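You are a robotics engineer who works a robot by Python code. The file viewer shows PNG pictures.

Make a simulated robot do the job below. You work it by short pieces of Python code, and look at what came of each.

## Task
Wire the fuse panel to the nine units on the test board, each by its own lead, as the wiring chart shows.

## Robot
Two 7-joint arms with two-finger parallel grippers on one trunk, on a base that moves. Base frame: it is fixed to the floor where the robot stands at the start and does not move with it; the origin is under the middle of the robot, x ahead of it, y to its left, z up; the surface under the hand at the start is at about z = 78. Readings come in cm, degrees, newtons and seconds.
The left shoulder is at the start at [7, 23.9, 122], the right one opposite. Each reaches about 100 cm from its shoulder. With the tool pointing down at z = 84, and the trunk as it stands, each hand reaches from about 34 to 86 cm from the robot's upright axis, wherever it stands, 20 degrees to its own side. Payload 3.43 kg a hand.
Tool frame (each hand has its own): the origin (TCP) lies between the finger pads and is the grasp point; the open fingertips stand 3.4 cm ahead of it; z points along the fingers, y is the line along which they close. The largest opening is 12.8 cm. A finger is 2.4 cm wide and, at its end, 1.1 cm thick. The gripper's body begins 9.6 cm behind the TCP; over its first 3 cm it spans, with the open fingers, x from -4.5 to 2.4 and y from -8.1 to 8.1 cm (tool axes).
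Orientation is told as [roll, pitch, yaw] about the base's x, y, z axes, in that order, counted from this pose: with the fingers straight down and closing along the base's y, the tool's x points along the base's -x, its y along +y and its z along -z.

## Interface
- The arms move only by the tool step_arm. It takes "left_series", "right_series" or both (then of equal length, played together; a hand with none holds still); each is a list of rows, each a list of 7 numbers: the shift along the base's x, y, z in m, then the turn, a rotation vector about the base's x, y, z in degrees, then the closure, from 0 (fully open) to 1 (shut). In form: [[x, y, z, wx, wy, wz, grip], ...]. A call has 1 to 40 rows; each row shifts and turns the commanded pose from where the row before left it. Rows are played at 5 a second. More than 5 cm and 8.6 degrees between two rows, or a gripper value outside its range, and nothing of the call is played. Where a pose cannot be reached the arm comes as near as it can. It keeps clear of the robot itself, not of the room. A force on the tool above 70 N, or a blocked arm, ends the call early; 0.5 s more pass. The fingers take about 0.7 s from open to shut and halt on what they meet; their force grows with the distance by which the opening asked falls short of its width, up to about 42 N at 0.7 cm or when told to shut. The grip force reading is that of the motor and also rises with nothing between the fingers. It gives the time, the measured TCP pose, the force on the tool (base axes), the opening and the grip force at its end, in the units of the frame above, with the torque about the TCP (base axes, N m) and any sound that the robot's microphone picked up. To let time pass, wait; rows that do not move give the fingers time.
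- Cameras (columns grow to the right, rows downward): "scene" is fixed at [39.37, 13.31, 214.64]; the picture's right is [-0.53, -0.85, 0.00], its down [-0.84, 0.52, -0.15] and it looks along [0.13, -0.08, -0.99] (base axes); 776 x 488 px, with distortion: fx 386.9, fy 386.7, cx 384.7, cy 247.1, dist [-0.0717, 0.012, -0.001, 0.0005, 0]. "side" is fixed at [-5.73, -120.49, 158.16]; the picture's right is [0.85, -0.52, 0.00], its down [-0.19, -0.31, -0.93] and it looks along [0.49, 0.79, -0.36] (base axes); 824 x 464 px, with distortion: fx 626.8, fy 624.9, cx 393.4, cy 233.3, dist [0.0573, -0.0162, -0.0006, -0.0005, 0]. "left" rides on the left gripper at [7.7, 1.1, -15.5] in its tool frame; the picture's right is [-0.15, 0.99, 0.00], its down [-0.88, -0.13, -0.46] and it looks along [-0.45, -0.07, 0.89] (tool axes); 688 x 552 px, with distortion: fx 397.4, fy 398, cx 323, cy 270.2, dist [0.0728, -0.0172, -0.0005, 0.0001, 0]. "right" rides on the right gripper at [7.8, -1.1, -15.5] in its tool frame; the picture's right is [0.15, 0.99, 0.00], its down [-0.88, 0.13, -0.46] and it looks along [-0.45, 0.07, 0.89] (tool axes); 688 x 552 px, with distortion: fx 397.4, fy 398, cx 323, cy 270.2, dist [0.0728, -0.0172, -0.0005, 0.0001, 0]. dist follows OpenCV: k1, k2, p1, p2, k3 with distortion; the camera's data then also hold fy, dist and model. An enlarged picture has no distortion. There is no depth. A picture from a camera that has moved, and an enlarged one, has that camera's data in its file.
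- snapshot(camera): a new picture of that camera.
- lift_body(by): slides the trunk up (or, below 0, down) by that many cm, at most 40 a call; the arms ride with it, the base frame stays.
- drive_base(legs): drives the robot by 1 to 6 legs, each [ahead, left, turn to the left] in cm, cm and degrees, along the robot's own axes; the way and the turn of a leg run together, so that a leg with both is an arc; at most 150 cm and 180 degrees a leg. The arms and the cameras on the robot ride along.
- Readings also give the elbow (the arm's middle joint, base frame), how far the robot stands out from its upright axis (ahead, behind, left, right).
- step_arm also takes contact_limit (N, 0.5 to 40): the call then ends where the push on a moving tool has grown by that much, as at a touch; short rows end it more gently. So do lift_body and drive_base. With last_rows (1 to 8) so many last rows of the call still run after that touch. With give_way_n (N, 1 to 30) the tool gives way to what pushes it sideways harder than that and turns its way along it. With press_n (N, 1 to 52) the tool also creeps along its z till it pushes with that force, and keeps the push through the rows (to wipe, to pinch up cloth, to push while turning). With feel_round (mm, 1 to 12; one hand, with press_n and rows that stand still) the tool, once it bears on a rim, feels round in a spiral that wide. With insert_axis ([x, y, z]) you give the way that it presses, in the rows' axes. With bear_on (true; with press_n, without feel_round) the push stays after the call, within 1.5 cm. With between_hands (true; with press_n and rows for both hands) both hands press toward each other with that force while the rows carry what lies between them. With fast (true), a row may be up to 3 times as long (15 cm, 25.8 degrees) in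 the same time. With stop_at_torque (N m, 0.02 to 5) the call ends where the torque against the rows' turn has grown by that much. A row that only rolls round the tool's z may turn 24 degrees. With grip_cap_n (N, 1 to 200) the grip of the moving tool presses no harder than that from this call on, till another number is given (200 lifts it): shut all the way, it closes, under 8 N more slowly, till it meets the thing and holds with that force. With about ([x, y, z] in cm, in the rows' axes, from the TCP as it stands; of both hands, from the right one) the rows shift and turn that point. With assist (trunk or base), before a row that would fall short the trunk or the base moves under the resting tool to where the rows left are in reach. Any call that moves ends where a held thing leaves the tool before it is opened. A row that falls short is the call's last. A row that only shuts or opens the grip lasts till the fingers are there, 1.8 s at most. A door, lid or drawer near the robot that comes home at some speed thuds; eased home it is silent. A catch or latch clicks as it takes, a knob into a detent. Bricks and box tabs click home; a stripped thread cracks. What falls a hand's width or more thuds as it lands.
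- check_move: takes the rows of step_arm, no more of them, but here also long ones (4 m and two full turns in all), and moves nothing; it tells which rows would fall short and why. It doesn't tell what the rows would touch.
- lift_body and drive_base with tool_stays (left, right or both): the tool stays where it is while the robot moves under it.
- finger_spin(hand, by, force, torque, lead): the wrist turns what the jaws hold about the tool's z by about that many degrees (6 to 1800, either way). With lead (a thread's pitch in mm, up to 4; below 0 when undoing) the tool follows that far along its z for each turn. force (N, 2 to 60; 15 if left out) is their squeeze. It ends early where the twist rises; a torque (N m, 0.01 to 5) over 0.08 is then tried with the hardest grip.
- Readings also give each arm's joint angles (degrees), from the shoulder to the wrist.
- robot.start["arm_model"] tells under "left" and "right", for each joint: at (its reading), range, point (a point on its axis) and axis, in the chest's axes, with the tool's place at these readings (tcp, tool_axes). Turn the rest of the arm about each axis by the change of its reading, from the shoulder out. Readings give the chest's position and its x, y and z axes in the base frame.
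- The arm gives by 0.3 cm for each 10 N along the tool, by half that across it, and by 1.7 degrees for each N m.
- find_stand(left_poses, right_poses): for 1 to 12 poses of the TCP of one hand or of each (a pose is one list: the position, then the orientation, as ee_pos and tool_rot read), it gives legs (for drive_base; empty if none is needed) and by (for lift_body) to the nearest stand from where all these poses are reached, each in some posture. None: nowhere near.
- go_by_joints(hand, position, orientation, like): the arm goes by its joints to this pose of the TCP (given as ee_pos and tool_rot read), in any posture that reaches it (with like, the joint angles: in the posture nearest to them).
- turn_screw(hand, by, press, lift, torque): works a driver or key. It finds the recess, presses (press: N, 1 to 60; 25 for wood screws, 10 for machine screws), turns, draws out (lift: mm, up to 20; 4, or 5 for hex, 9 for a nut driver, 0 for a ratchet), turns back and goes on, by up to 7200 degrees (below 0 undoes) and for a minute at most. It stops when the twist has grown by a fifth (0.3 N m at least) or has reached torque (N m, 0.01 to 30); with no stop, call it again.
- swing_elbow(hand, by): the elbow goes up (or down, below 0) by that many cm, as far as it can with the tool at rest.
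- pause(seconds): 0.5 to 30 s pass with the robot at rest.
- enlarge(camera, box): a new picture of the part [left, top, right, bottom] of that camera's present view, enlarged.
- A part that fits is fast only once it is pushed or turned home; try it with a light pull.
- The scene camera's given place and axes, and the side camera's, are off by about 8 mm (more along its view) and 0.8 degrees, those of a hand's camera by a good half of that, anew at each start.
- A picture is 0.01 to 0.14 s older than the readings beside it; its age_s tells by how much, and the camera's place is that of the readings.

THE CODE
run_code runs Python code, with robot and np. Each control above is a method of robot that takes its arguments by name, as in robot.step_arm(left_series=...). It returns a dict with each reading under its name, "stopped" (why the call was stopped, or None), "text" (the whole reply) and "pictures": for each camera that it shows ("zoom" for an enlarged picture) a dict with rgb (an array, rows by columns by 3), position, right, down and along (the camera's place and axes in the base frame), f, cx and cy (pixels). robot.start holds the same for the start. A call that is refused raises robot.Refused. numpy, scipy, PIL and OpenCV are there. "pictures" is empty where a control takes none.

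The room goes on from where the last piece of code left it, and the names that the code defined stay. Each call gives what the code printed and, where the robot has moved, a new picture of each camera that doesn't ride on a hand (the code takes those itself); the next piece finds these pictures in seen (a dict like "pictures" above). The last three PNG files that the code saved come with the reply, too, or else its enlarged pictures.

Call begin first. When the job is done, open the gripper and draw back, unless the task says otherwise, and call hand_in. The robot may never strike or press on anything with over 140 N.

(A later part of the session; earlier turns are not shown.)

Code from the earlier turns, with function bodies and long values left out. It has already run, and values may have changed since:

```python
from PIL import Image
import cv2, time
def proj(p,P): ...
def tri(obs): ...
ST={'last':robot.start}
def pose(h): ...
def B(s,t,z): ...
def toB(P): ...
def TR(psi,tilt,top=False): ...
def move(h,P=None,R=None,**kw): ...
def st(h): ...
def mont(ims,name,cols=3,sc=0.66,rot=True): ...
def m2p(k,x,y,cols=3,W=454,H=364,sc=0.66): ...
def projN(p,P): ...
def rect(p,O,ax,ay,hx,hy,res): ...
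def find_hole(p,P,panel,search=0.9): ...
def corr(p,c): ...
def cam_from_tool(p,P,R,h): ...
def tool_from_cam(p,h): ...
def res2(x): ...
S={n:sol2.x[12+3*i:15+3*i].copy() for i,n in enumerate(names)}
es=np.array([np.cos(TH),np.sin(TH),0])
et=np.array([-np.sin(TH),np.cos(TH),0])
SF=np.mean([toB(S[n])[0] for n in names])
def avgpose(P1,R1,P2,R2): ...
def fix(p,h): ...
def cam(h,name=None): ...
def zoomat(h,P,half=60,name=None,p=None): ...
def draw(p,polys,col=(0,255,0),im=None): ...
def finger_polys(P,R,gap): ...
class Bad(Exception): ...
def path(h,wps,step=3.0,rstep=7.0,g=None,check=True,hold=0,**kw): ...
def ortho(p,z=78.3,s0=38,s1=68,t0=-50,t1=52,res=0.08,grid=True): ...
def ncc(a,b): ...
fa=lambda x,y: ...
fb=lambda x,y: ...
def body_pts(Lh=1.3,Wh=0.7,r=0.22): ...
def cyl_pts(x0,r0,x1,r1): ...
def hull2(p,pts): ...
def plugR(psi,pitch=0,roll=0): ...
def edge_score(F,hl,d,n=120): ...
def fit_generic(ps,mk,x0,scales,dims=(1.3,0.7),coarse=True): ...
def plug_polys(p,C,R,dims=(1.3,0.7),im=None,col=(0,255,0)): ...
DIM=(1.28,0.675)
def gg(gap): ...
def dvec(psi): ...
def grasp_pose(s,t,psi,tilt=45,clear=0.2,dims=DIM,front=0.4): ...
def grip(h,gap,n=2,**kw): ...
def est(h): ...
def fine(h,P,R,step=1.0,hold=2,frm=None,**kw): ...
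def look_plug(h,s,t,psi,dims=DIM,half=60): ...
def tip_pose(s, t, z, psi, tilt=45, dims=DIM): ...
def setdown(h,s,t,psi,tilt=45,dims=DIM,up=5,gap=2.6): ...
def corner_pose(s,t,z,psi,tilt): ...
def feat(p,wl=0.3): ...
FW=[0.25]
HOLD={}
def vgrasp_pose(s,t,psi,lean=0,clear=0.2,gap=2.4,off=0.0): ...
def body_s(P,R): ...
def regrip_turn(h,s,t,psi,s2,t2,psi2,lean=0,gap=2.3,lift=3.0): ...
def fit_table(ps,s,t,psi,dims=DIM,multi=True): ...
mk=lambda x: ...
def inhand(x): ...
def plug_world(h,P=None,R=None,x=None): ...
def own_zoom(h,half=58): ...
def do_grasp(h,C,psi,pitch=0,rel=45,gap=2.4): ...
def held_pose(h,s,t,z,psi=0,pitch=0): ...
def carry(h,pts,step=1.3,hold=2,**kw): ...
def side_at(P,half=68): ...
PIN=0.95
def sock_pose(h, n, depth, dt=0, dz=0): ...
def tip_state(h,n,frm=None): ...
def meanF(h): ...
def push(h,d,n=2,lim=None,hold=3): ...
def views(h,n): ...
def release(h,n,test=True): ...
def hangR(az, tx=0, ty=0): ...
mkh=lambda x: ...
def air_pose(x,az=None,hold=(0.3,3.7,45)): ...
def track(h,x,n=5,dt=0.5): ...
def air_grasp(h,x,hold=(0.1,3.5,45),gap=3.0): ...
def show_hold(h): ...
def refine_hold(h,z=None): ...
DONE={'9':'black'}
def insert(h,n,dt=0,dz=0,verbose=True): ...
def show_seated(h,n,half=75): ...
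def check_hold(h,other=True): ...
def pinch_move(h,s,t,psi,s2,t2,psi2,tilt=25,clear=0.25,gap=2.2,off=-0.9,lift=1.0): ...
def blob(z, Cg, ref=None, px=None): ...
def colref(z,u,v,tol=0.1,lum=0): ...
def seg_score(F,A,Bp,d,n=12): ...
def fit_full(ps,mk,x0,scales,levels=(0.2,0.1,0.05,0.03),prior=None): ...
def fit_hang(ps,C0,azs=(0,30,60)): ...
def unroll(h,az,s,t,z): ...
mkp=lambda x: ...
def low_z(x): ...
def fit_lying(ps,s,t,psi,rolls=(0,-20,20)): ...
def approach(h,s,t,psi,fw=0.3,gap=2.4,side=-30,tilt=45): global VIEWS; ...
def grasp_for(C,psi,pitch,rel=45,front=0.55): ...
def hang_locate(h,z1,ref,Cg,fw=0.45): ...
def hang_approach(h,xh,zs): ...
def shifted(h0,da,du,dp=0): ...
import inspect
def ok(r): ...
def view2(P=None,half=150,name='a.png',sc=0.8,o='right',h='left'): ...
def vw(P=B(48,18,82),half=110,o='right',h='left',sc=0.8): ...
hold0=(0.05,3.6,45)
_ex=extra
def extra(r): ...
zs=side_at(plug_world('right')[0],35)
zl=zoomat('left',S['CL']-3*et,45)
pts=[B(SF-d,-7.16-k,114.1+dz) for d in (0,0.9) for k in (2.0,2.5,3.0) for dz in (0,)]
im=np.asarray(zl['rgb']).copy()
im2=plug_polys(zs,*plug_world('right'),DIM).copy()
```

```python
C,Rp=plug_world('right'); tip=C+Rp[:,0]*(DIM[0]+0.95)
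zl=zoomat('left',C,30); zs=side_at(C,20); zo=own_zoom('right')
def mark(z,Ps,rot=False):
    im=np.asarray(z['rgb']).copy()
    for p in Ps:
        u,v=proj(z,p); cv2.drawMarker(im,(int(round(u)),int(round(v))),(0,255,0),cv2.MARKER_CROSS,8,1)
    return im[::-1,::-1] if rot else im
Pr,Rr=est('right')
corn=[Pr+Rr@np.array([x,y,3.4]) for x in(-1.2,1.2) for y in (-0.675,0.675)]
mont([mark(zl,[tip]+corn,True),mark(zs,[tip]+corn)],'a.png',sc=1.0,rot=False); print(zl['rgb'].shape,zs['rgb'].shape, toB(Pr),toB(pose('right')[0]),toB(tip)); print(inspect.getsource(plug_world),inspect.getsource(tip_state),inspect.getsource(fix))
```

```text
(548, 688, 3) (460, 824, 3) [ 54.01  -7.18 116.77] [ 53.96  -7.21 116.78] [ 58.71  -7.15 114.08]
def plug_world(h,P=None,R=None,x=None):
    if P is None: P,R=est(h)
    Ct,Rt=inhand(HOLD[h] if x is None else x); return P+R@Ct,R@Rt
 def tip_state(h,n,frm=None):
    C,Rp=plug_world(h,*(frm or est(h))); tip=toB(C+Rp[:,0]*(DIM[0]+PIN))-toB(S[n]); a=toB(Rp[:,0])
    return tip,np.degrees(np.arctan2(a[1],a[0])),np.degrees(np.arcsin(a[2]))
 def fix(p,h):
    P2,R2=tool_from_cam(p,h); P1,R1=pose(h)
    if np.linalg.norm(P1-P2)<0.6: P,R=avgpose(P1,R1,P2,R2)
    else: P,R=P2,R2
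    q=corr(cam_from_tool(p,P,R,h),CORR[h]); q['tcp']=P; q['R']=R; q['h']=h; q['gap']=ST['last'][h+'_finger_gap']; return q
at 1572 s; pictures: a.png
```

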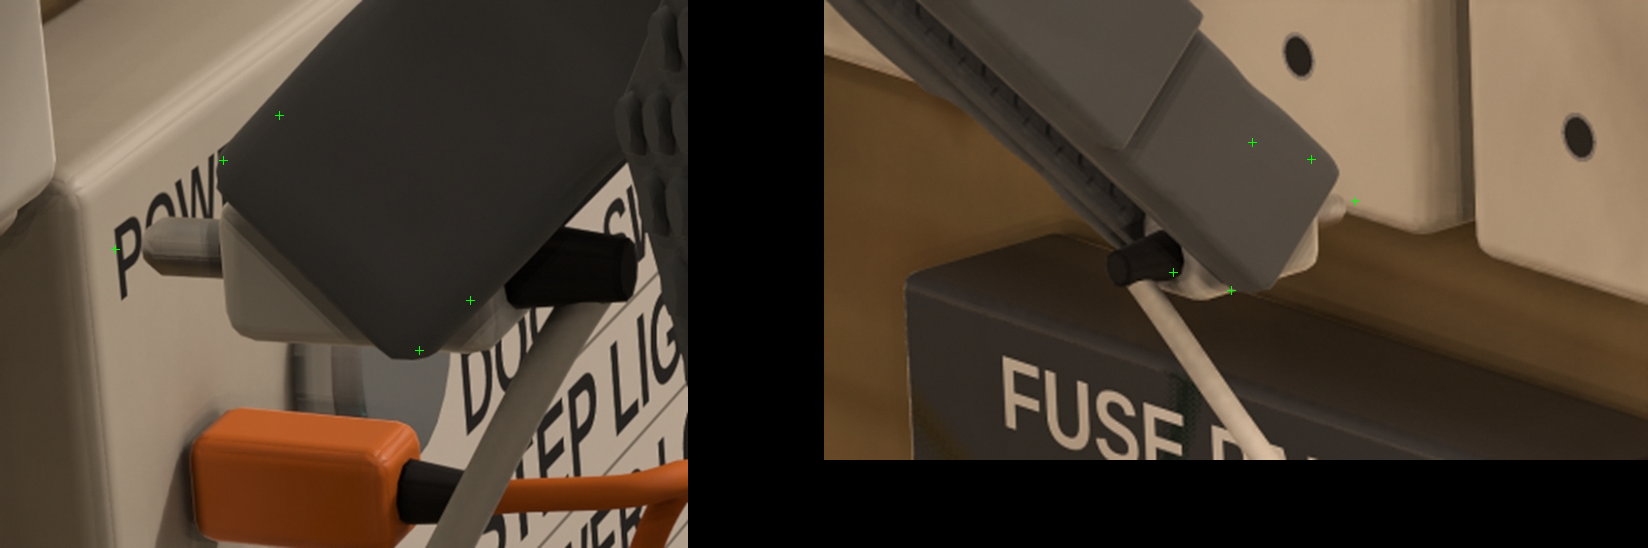

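```python
T,e=tri([(zl,687-145,547-246),(zs,1344-824,208)]); Q,e2=tri([(zl,687-627,547-266),(zs,1117-824,268)])
print(toB(T),e,toB(Q),e2, np.linalg.norm(T-Q), toB(C+Rp[:,0]*(DIM[0]+PIN)), PIN); d=toB(T-Q); print('pitch',np.degrees(np.arctan2(d[2],d[0])),'yaw',np.degrees(np.arctan2(d[1],d[0])), toB(Rp[:,0]))
```

```text
[ 58.44  -7.23 114.07] [0.024687112671006206, 0.024687112671010758] [ 53.85  -7.23 114.13] [0.0111040495953595, 0.01110404959535516] 4.582304334644834 [ 58.71  -7.15 114.08] 0.95
pitch -0.7753816990276062 yaw 0.05221445798309684 [1.   0.01 0.02]
at 1572 s; pictures: none, as the robot has not moved
```

```python
HOLD['right']=shifted(HOLD['right'],-0.29,0.04,1.5)
C,Rp=plug_world('right'); print(toB(C+Rp[:,0]*(DIM[0]+PIN)),toB(Rp[:,0]))
insert('right','CL',verbose=True)
zl=zoomat('left',S['CL']-es,35); zs=side_at(S['CL']-es,22); mont([zl['rgb'][::-1,::-1],zs['rgb']],'a.png',sc=0.8,rot=False)
```

```text
[ 58.42  -7.15 114.05] [ 1.    0.01 -0.  ]
[-0.37  0.01 -0.05] [-0.2  0.2 -0.2]
[-0.13  0.09  0.01] [-0.2  0.   0.2]
[ 0.08  0.   -0.05] [-1.6 -0.3 -0.2]
[ 0.19 -0.08 -0.11] [-4.3 -0.9 -0.6]
[0.33 0.02 0.01] [-7.1 -1.6 -0.3]
[ 0.43  0.09 -0.08] [-10.   -1.6  -0.3]
[ 0.69 -0.   -0.02] [-10.2  -1.6  -0.3] heard: snap
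[ 0.93  0.   -0.  ] [-11.1  -0.5  -0.6]
[0.96 0.08 0.02] [-15.5  -0.4   0. ]
[ 0.9   0.01 -0.01] [-21.2  -0.9   0. ]
at 1585 s; pictures: scene, side, a.png
```

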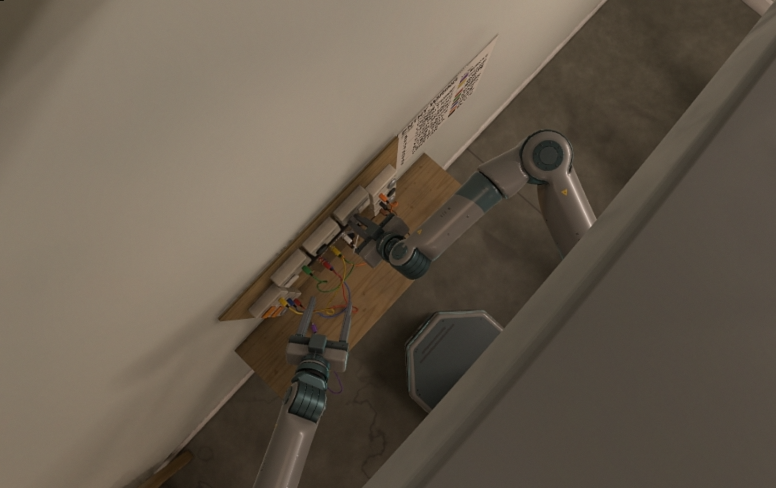

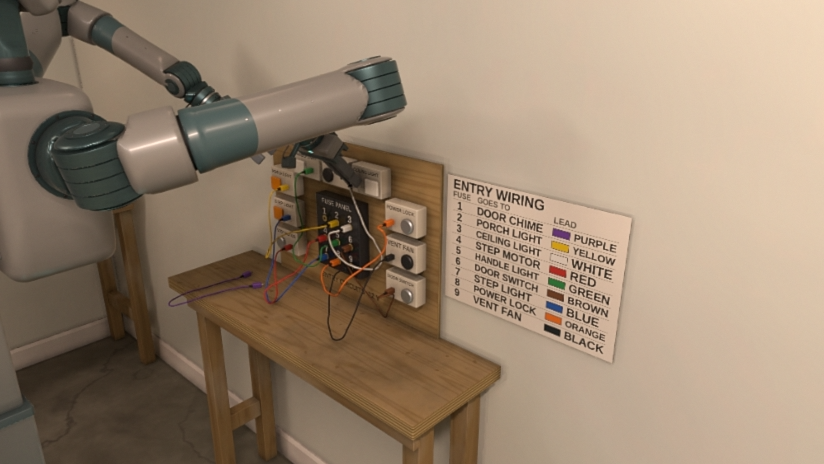

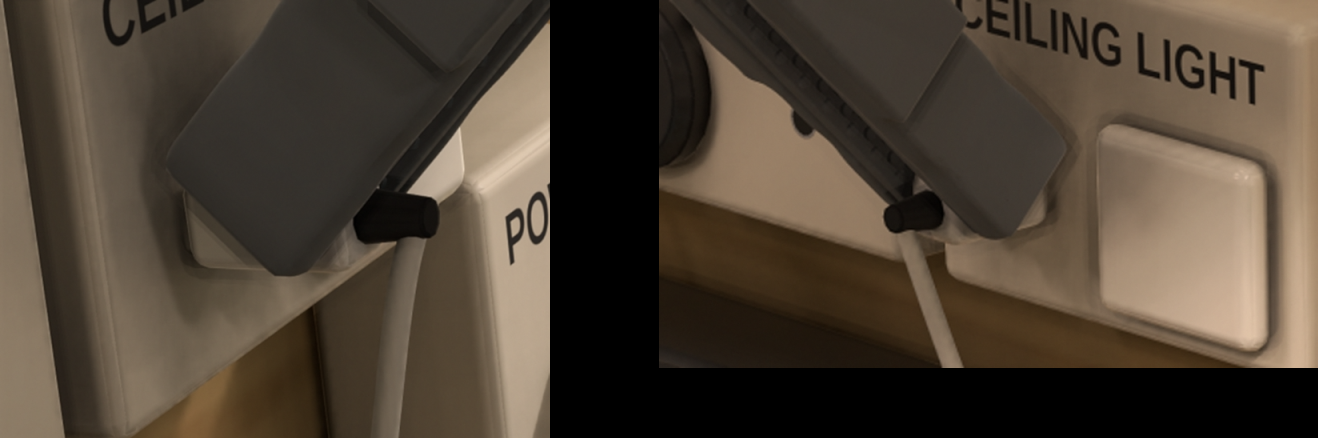

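```python
release('right','CL'); DONE['CL']='white'
im1=show_seated('right','CL')
ok(path('right',[(B(51,-12,124),TR(15,42)),(B(48,-16,118),TR(50,40))],step=2,hold=1))
ok(path('left',[(B(46,26,116),TR(-30,30)),(B(48,32,98),TR(-10,15))],step=2,g=gg(8),hold=4))
pl=cam('left'); mont([im1,pl['rgb'][::-1,::-1],ortho(pl,78.3,38,66,15,48,0.05)],'a.png',sc=0.75,rot=False)
```

```text
pull test [ 2.11  0.07 -0.15] depth [ 0.82 -0.   -0.08]
at 1602 s; pictures: scene, side, a.png
```

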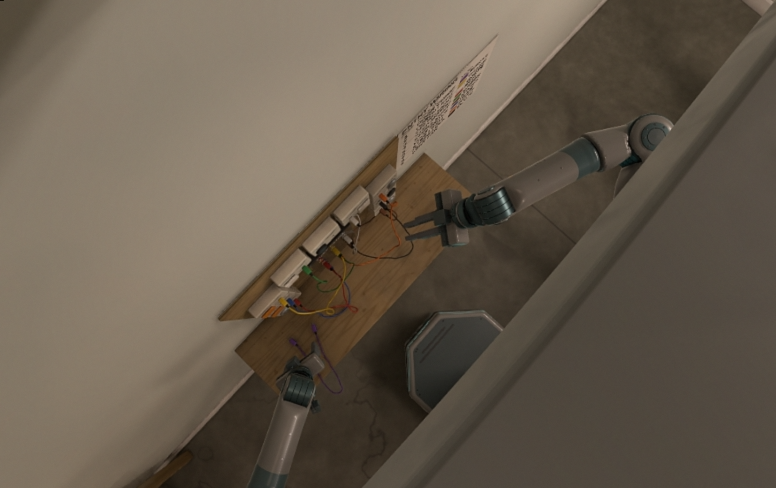

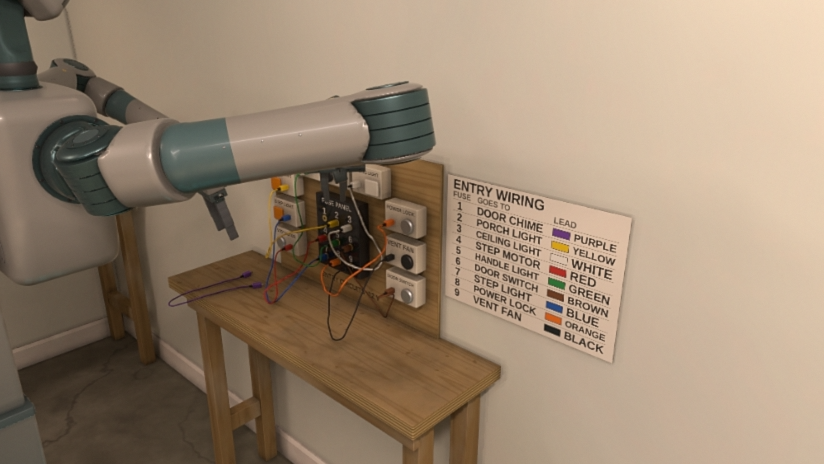

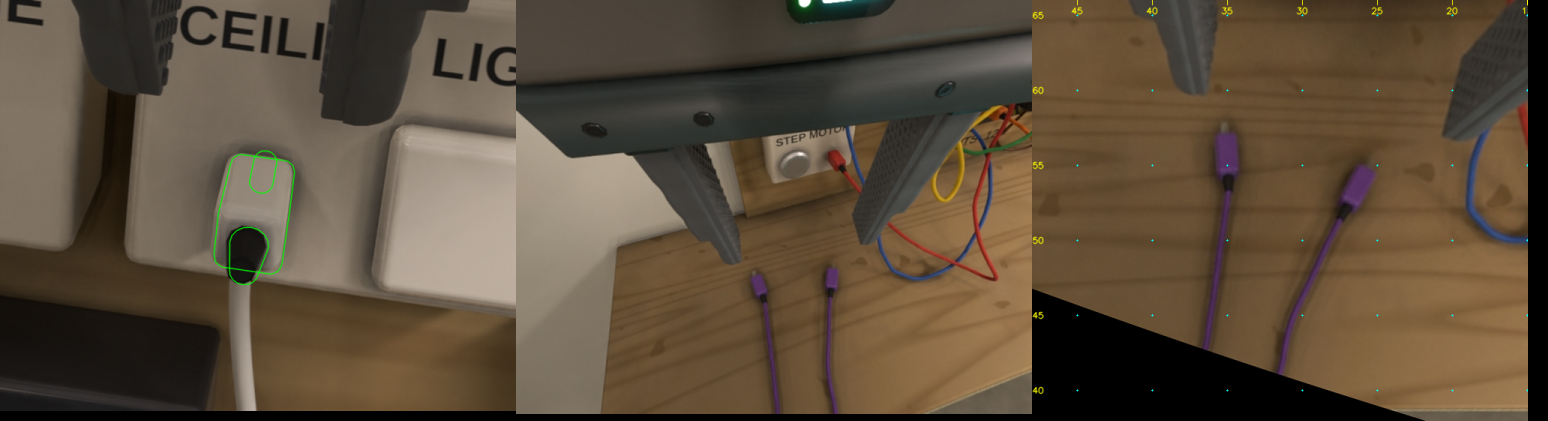

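```python
x=approach('left',55.6,35.0,3,fw=0.3,side=-30,tilt=52); print(x); st('left')
P,R=grasp_for(B(*x[:3]),x[3],0,52); print(body_s(P,R))
```

```text
flat [55.47 34.97  4.3 ] 0.88 free [55.45 34.97 78.68  4.24  2.09  1.2 ] 0.84 low 77.96
[55.45 34.97 78.68  4.24  2.09  1.2 ]
left B [53.14 34.8  85.11] rpy [-0.3, -52.2, 17.8] F [0.1 0.8 0.8] gap 2.36 0.0 q [51.4, 56.1, -96.0, 107.7, -7.1, -53.7, 99.4] elb [ 17.75  57.78 117.08]
(array([48.58, 26.33, 90.7 ]), np.float64(80.9683481867983))
at 1605 s; pictures: scene, side, a.png
```

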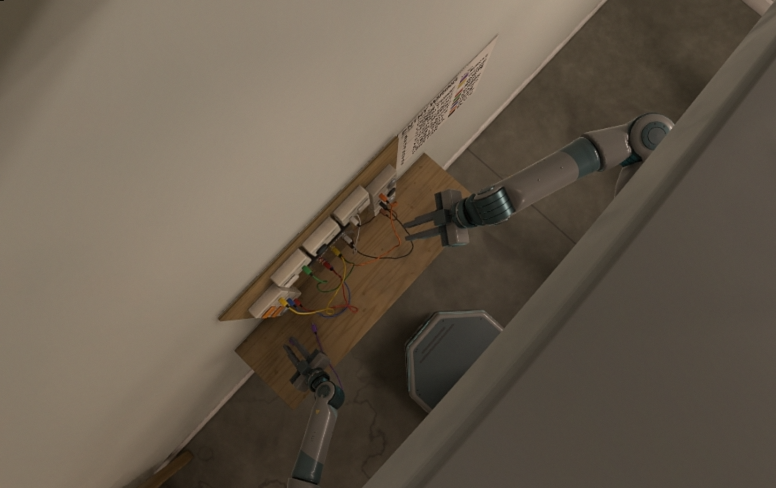

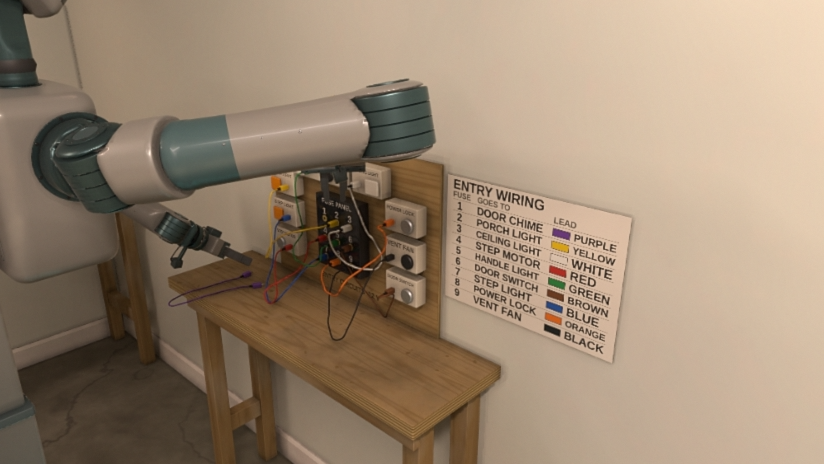

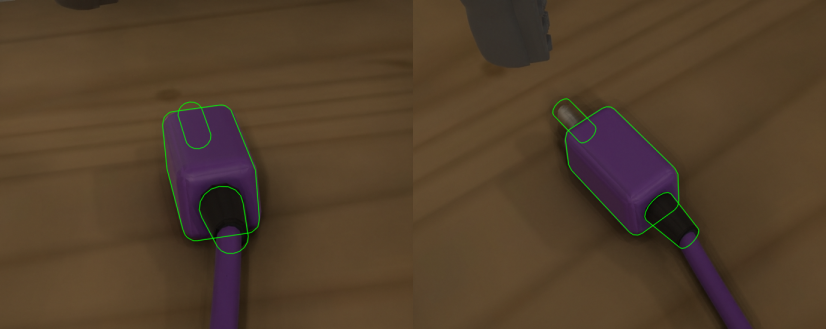

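```python
do_grasp('left',B(55.47,34.97,78.72),4.3,0,rel=51)
ok(carry('left',[(55.5,35,82,4),(55,36,95,-5,-10),(54,36,112,-20,-20)],step=1.2,contact_limit=6))
vw(B(48,28,92),half=150,o='right',h='left'); st('left')
```

```text
grasp err [-0.06 -0.09  0.04] gap 1.28 hold [ 0.29  3.76 51.02]
left B [ 52.47  36.75 115.39] rpy [-0.3, -30.7, -5.9] F [-0.22  0.36 -0.5 ] gap 1.27 42.6 q [97.3, 69.4, -96.5, 116.8, 77.8, -61.7, 29.9] elb [ 15.3   63.28 136.16]
at 1623 s; pictures: scene, side, a.png
```

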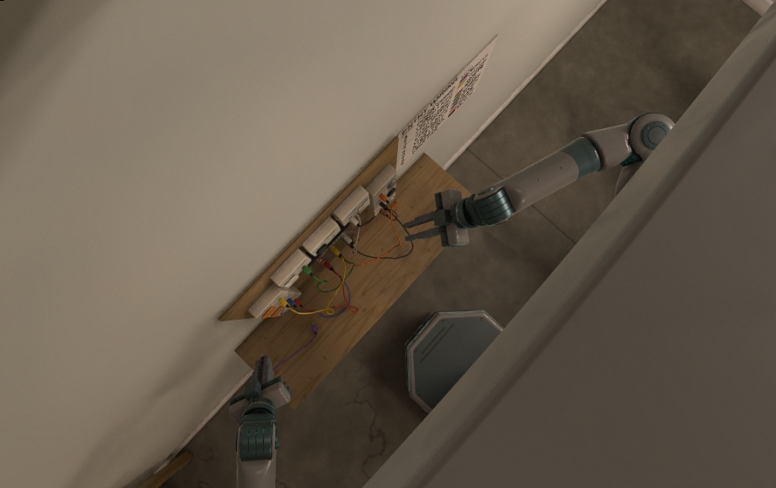

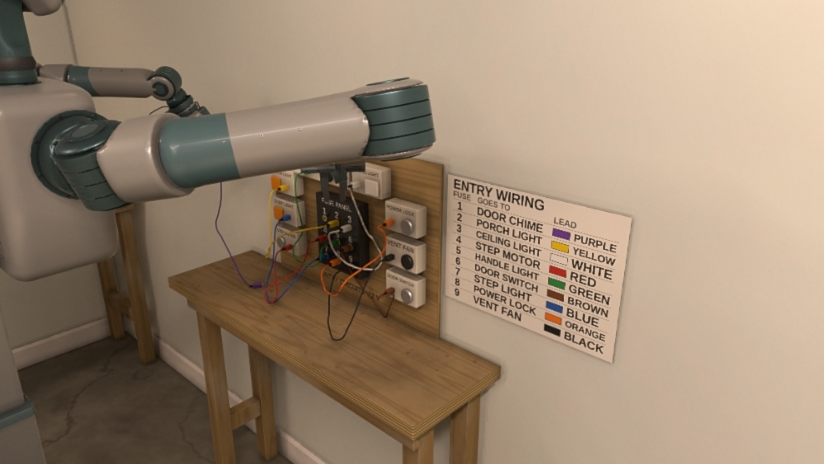

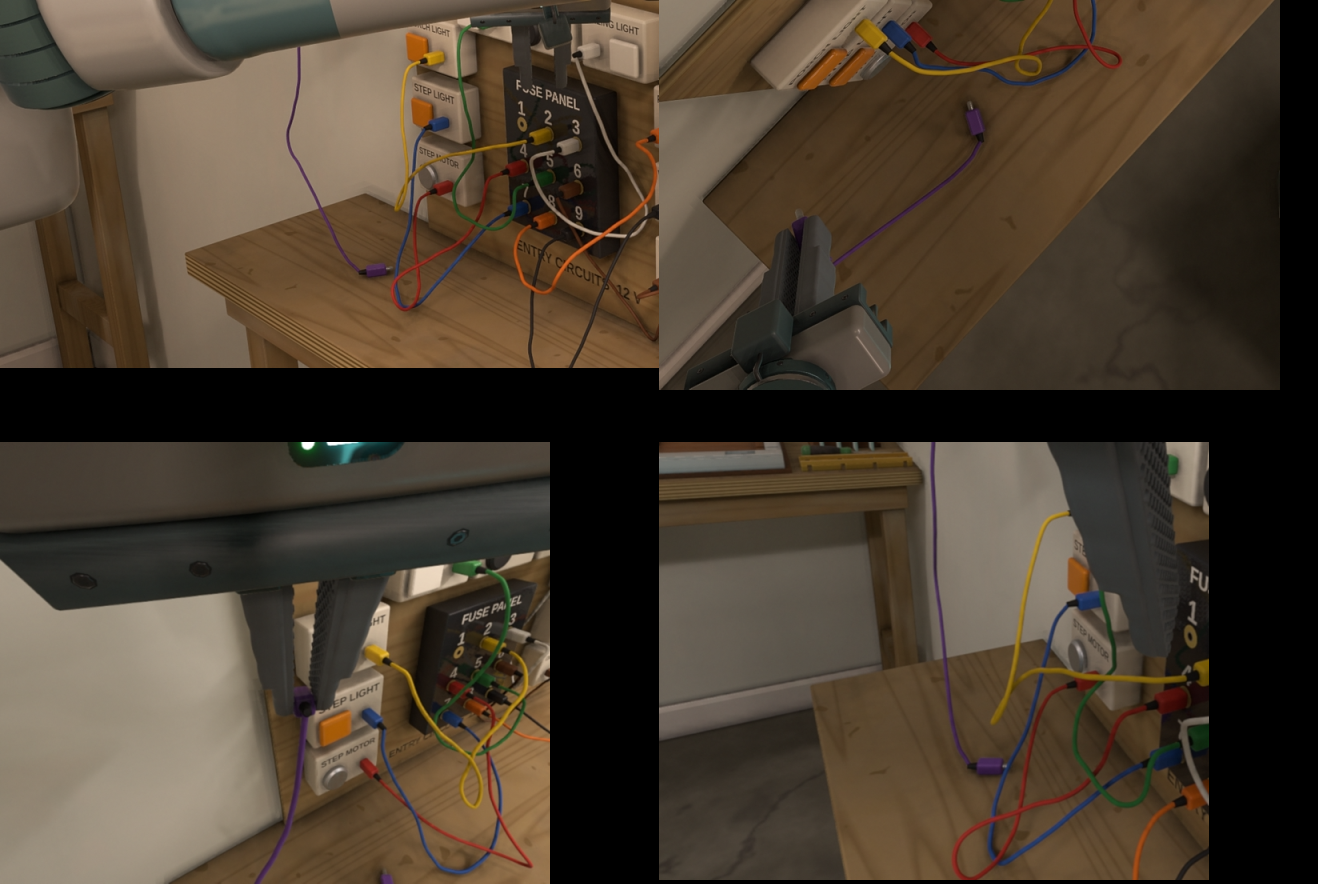

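```python
ok(carry('left',[(51,33,124,-15,-15),(47,31,134,-8,-10),(46,30,142,0,-6)],step=0.9,contact_limit=6))
ok(move('right',B(43,-24,104),TR(72,40),g=gg(7),step=2))
ok(carry('left',[(46,0,142,0,-6)],step=0.8,contact_limit=6))
robot.pause(seconds=8); ST['last']=robot.pause(seconds=0.5)
Cg=B(44,0,94.5)
z1=zoomat('right',Cg,80); zs=side_at(Cg,60)
mont([z1['rgb'][::-1,::-1],zs['rgb']],'a.png',cols=2,sc=1.0,rot=False)
```

```text
at 1661 s; pictures: scene, side, a.png
```

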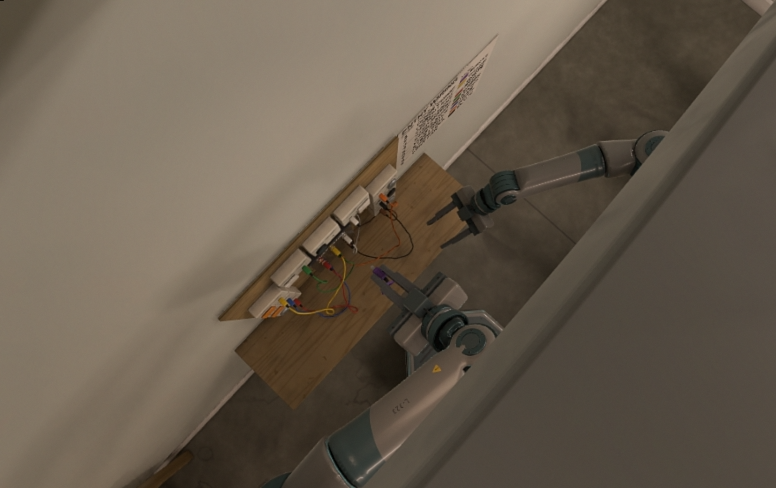

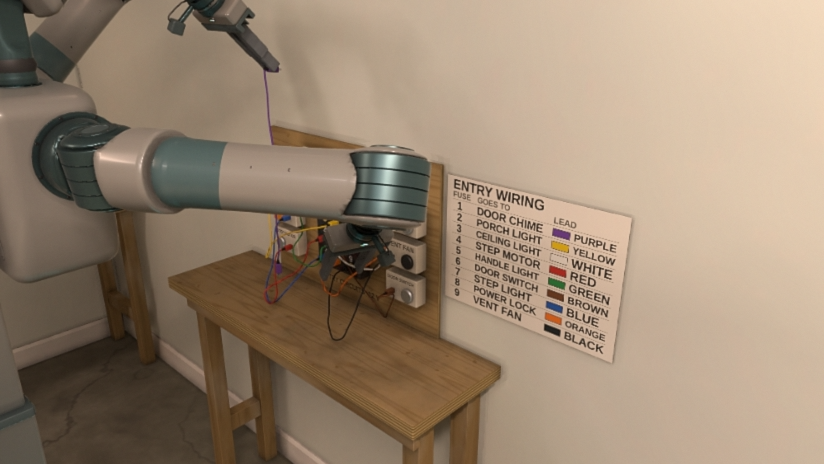

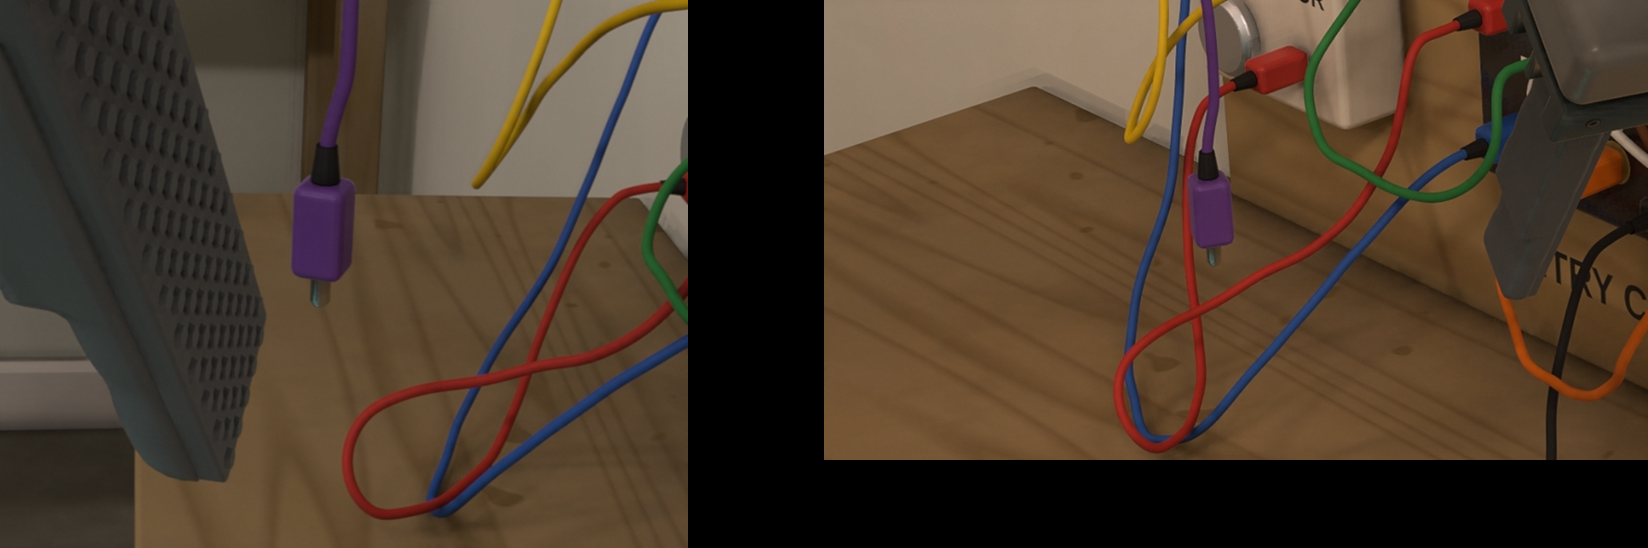

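```python
Ch,e=tri([(z1,687-324,547-230),(zs,1211-824,211)]); print(toB(Ch),e)
s,t,z=toB(Ch); Cg=Ch
ok(move('right',B(s-3,t-12,z+7),TR(50,42),g=gg(8),hold=4)); ST['last']=robot.pause(seconds=3)
z2=zoomat('right',Cg,70); zs=side_at(Cg,30)
FW[0]=0.35
xh,sc_,ims=fit_hang([z1,z2],Ch); print(xh,sc_)
mont([i[::-1,::-1] for i in ims]+[plug_polys(zs,*mkh(xh),DIM)],'a.png',sc=0.55,rot=False)
```

```text
[43.64  1.   95.23] [0.020273522345371074, 0.020273522345350067]
[43.61  0.95 95.36 67.36  3.74 -1.2 ] 0.7695920319540914
at 1666 s; pictures: scene, side, a.png
```

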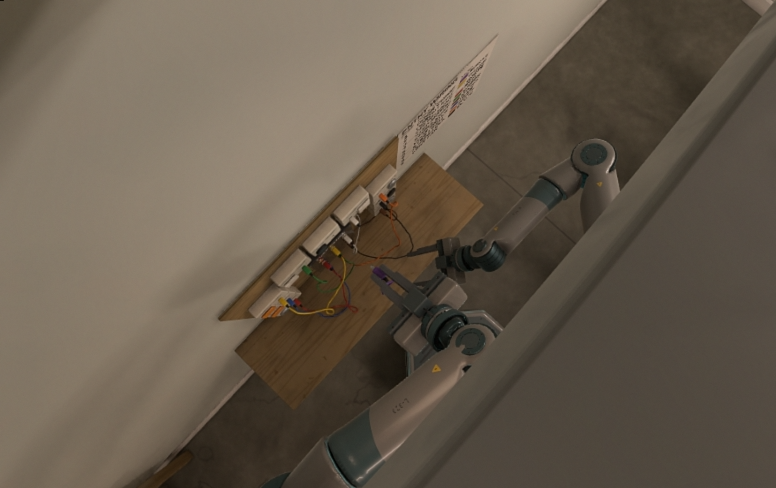

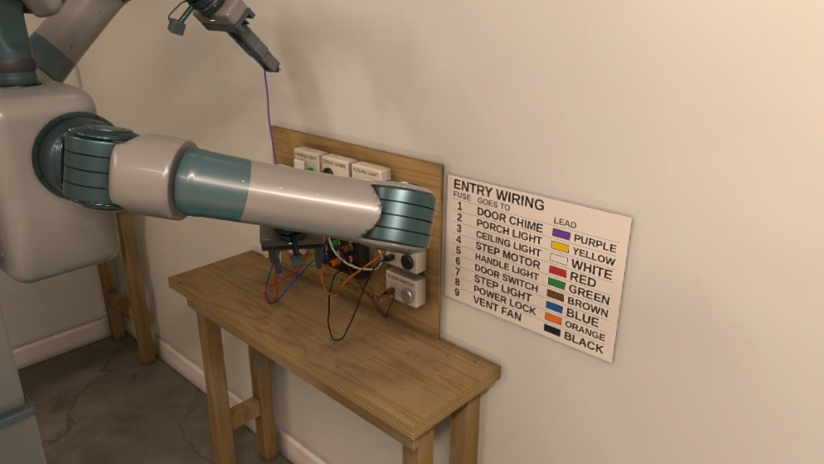

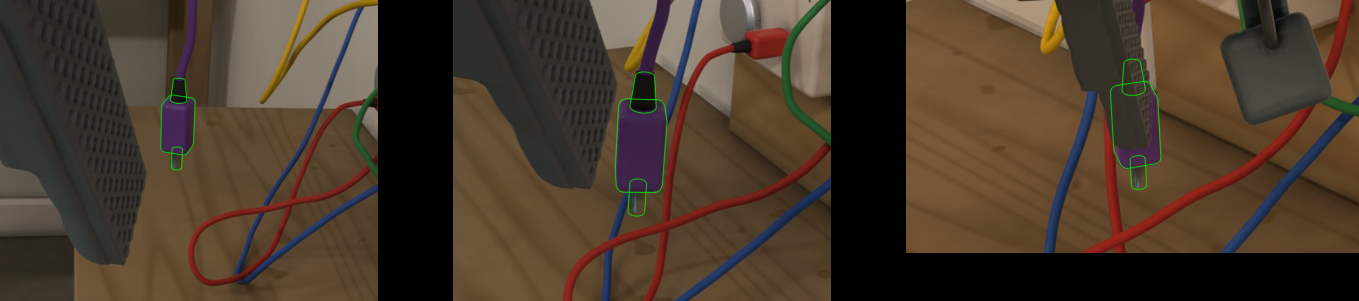

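```python
xh=hang_approach('right',xh,[z1,z2])
ST['last']=robot.pause(seconds=2.5)
z3=zoomat('right',B(*xh[:3]),57); zs=side_at(B(*xh[:3]),30)
mont([plug_polys(z3,*mkh(xh),DIM),plug_polys(zs,*mkh(xh),DIM)],'b.png',sc=0.6,rot=False)
```

```text
right B [ 40.99  -5.51 101.18] rpy [-0.8, 49.0, -98.9] F [-0.14  0.24 -0.7 ] gap 4.46 0.0 q [101.6, 37.6, -139.6, 129.7, -5.9, -22.4, -87.7] elb [ 33.89 -47.79 138.48]
[43.61  0.94 95.38 67.83 -2.54  1.08] 0.6
at 1677 s; pictures: scene, side, a.png, b.png
```

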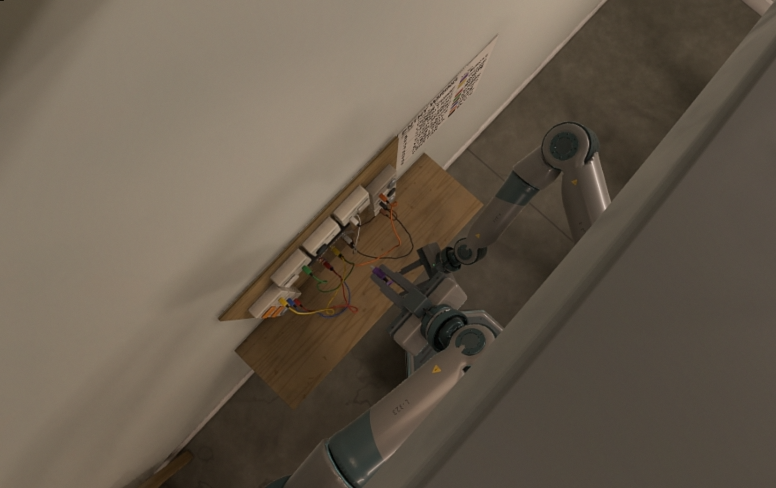

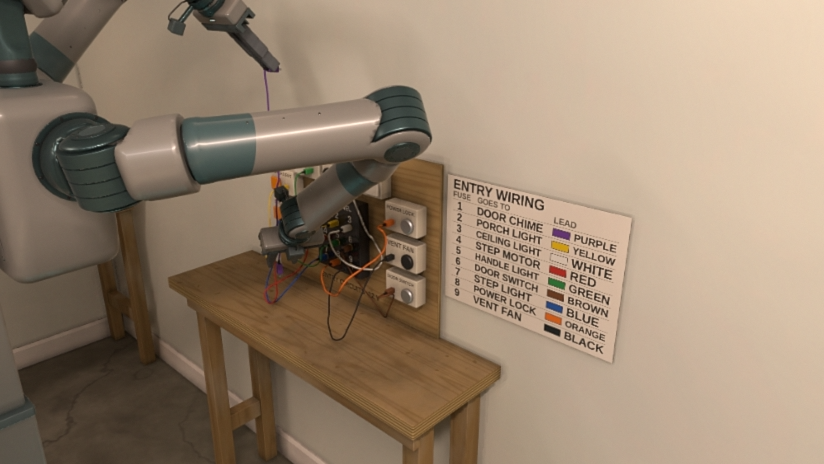

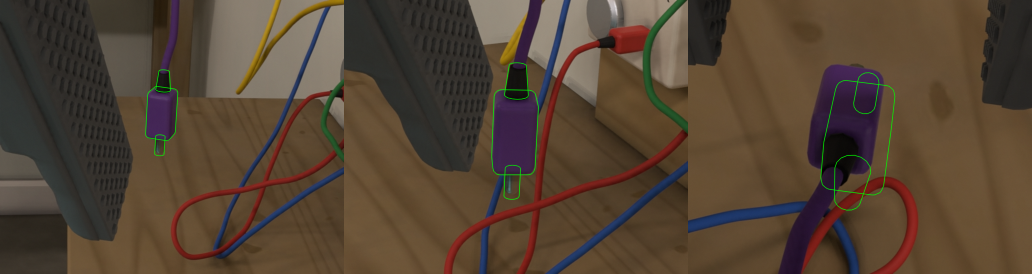

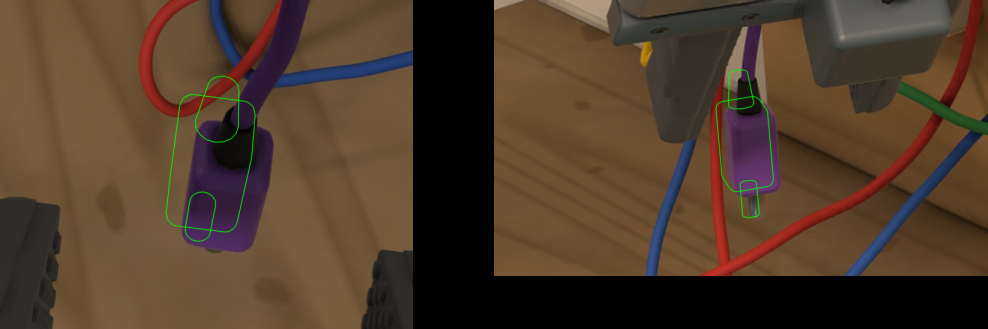

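```python
Ch,e=tri([(z3,228/0.6,186/0.6),(zs,(752-494)/0.6,151/0.6)]); print(toB(Ch),e)
xh,sc_,ims=fit_hang([z3,zs],Ch,(60,68,76)); print(xh,sc_)
P,R=air_pose(xh,hold=hold0)
fine('right',P-2.5*R[:,2],R,step=0.8,hold=4); ST['last']=robot.pause(seconds=2)
z4=zoomat('right',B(*xh[:3]),57); zs2=side_at(B(*xh[:3]),30)
mont(ims+[plug_polys(z4,*mkh(xh),DIM),plug_polys(zs2,*mkh(xh),DIM)],'a.png',cols=2,sc=0.6,rot=False)
```

```text
[43.78  0.62 95.18] [0.11670901047948369, 0.11670901047947278]
[44.21  1.43 94.84 71.62  3.14 -1.99] 0.6041817402614751
at 1681 s; pictures: scene, side, a.png
```

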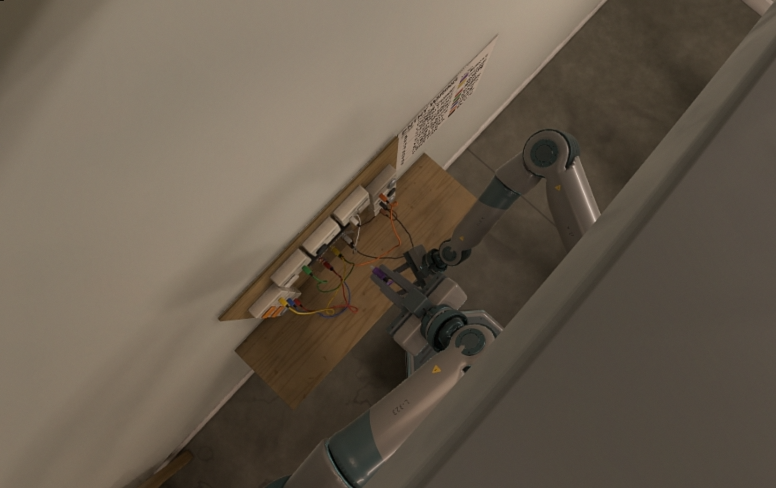

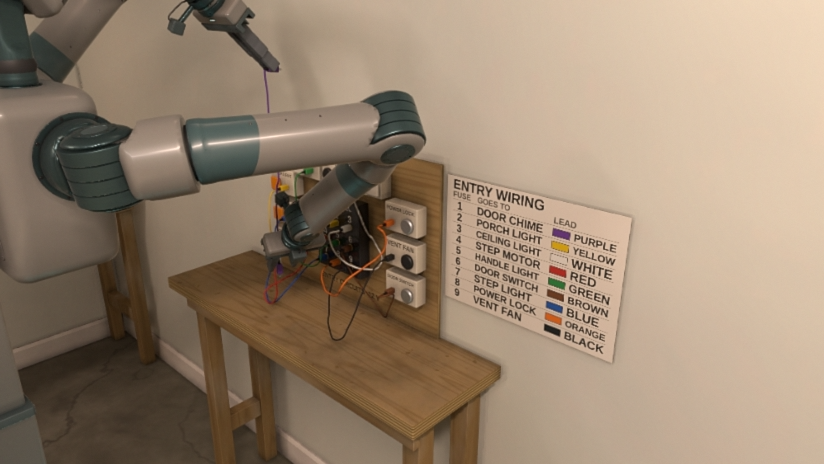

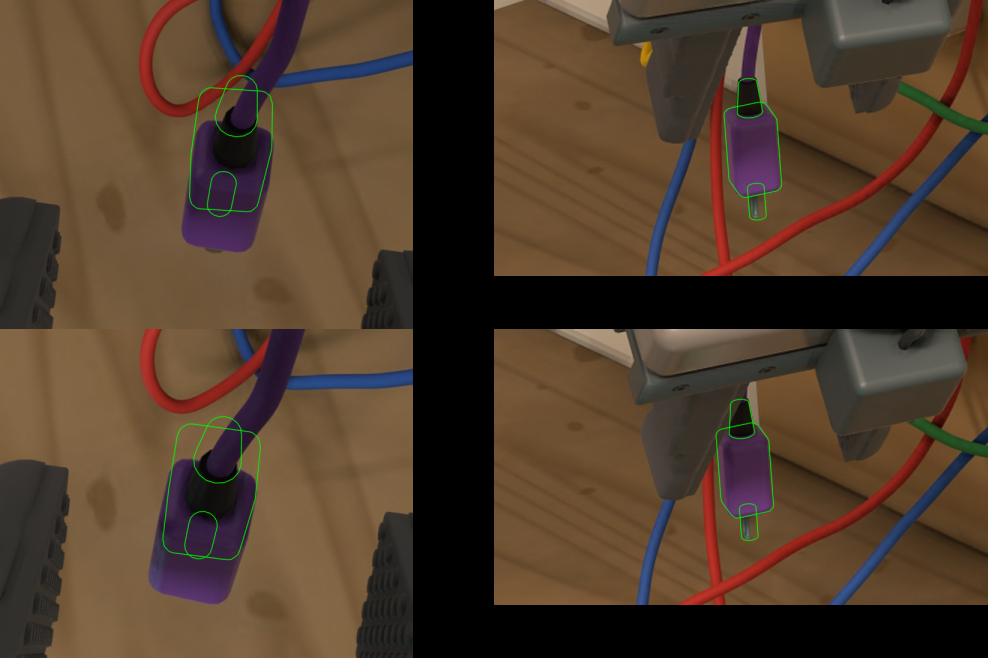

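```python
best=None
for d in [(0,0,0),(0,-0.15,0),(-0.1,-0.1,0.1),(0.1,0,0.1)]:
    x0=np.array([43.75+d[0],0.6+d[1],95.25+d[2],67.5,3.7,-1.2])
    x,sc_=fit_full([z3,z4,zs2],mkh,list(x0),[1,1,1,60,30,30],levels=(0.12,0.06,0.03),prior=lambda x:((x[4]-3.7)**2+(x[5]+1.2)**2)*2e-4+(x[2]-95.3)**2*0.3)
    print(x,round(sc_,3))
    if best is None or sc_>best[1]: best=(x,sc_)
xh=best[0]
mont([plug_polys(p,*mkh(xh),DIM) for p in (z3,z4,zs2)],'a.png',sc=0.6,rot=False)
```

```text
[43.79  0.51 95.27 67.76  0.72  0.4 ] 0.699
[43.79  0.51 95.28 67.64  0.77  0.33] 0.7
[43.79  0.51 95.27 67.83  0.64  0.41] 0.7
[43.79  0.5  95.28 67.05  0.76  0.32] 0.699
at 1681 s; pictures: a.png
```

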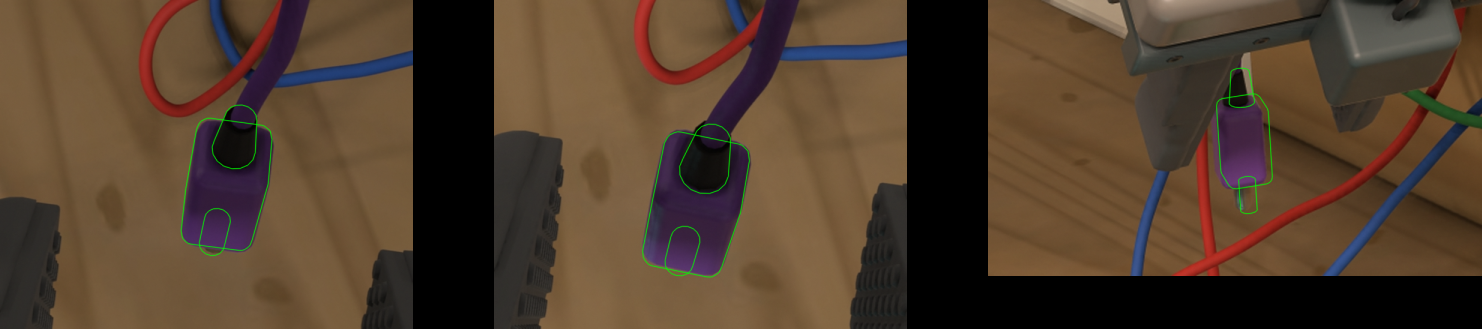

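```python
air_grasp('right',xh,hold=hold0); az=xh[3]
ok(carry('left',[(50,6,136,0,-6),(52,15,128,-12,-6),(52,22,118,-22,-6)],step=1.2,contact_limit=6))
ok(move('right',B(42,-5,105),TR(az+180,-45),step=1.0,hold=2,contact_limit=6))
ok(carry('left',[(46,22,108,-25,-6)],step=1.2,contact_limit=6))
view2(B(45,8,105),half=130,h='right',o='left')
```

```text
gap 1.26 hold [ 0.08  3.67 45.13] [ 0.08 -0.03  3.67]
at 1711 s; pictures: scene, side, a.png
```

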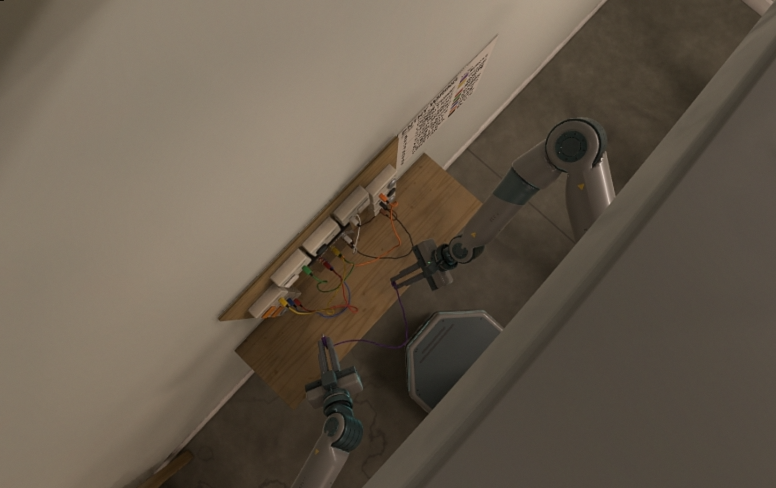

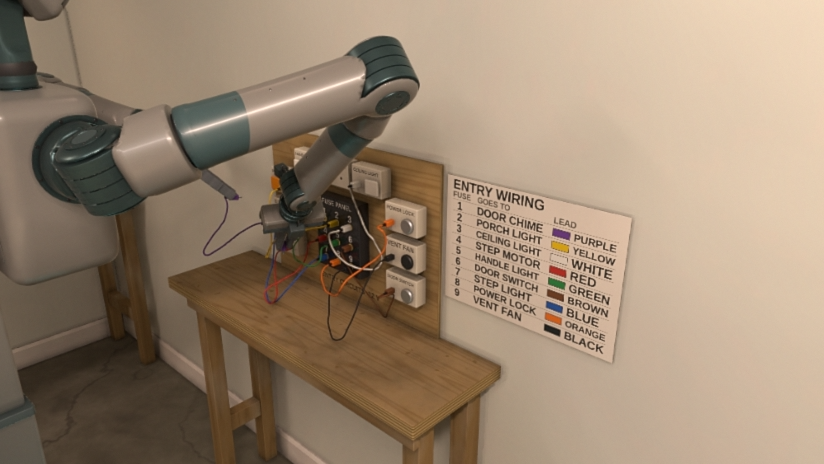

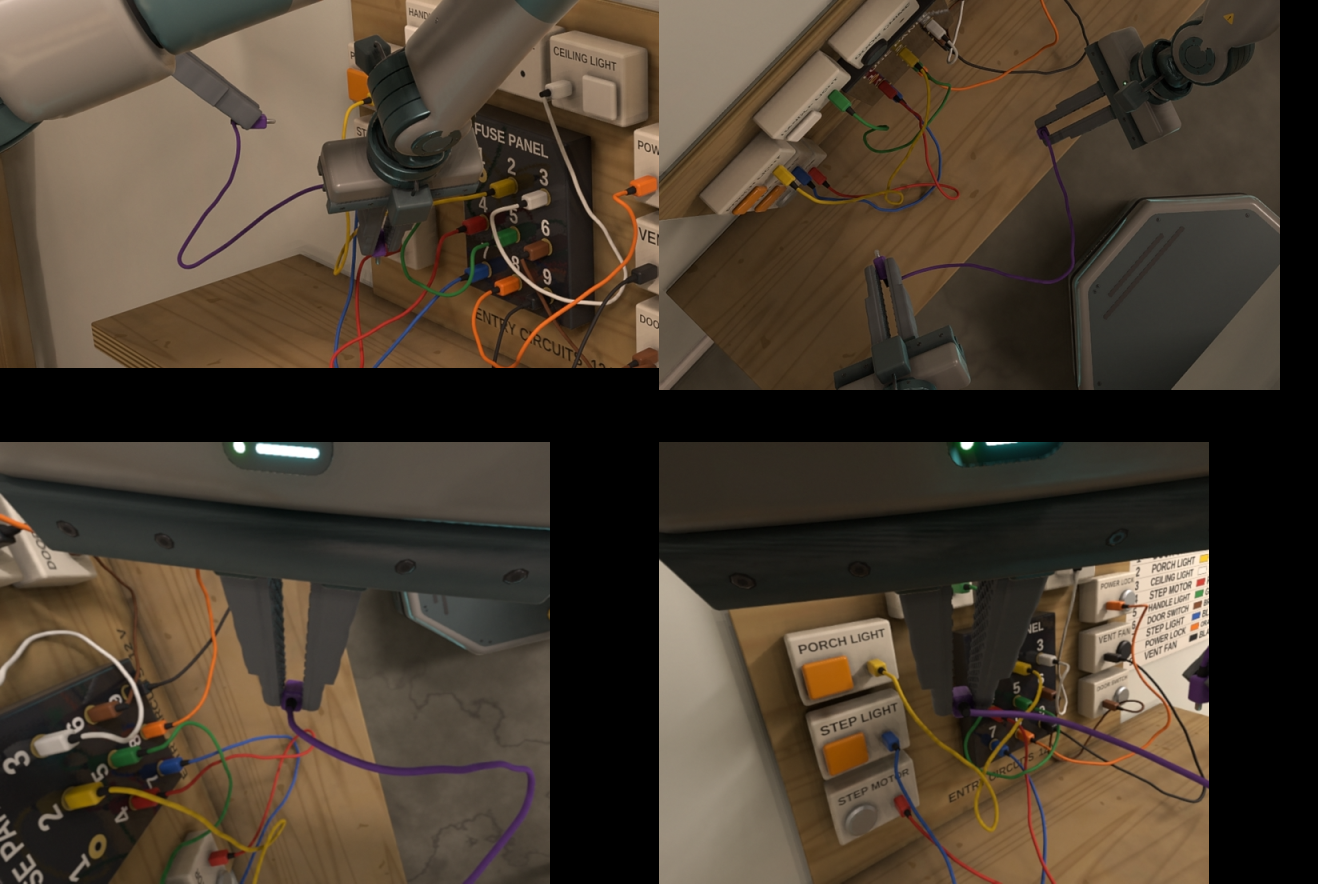

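```python
ok(move('right',B(43,-2,120),TR(az+180,-45),step=1.2,hold=1,contact_limit=6))
ok(carry('left',[(44,18,102,-25,-6)],step=1.2,contact_limit=6))
ok(path('right',[(B(44,2,129),TR(az+180,-20)),(B(45,4,130),TR(200,0))],step=1.0,rstep=5,hold=2,contact_limit=6))
view2(B(45,8,118),half=130,h='right',o='left'); st('right')
```

```text
right B [ 44.97   3.94 129.95] rpy [0.2, 0.0, -145.3] F [ 0.66  0.55 -0.5 ] gap 1.26 42.6 q [116.6, 11.9, -94.2, 93.8, 115.7, -89.9, -118.7] elb [ 36.71 -29.2  152.61]
at 1732 s; pictures: scene, side, a.png
```

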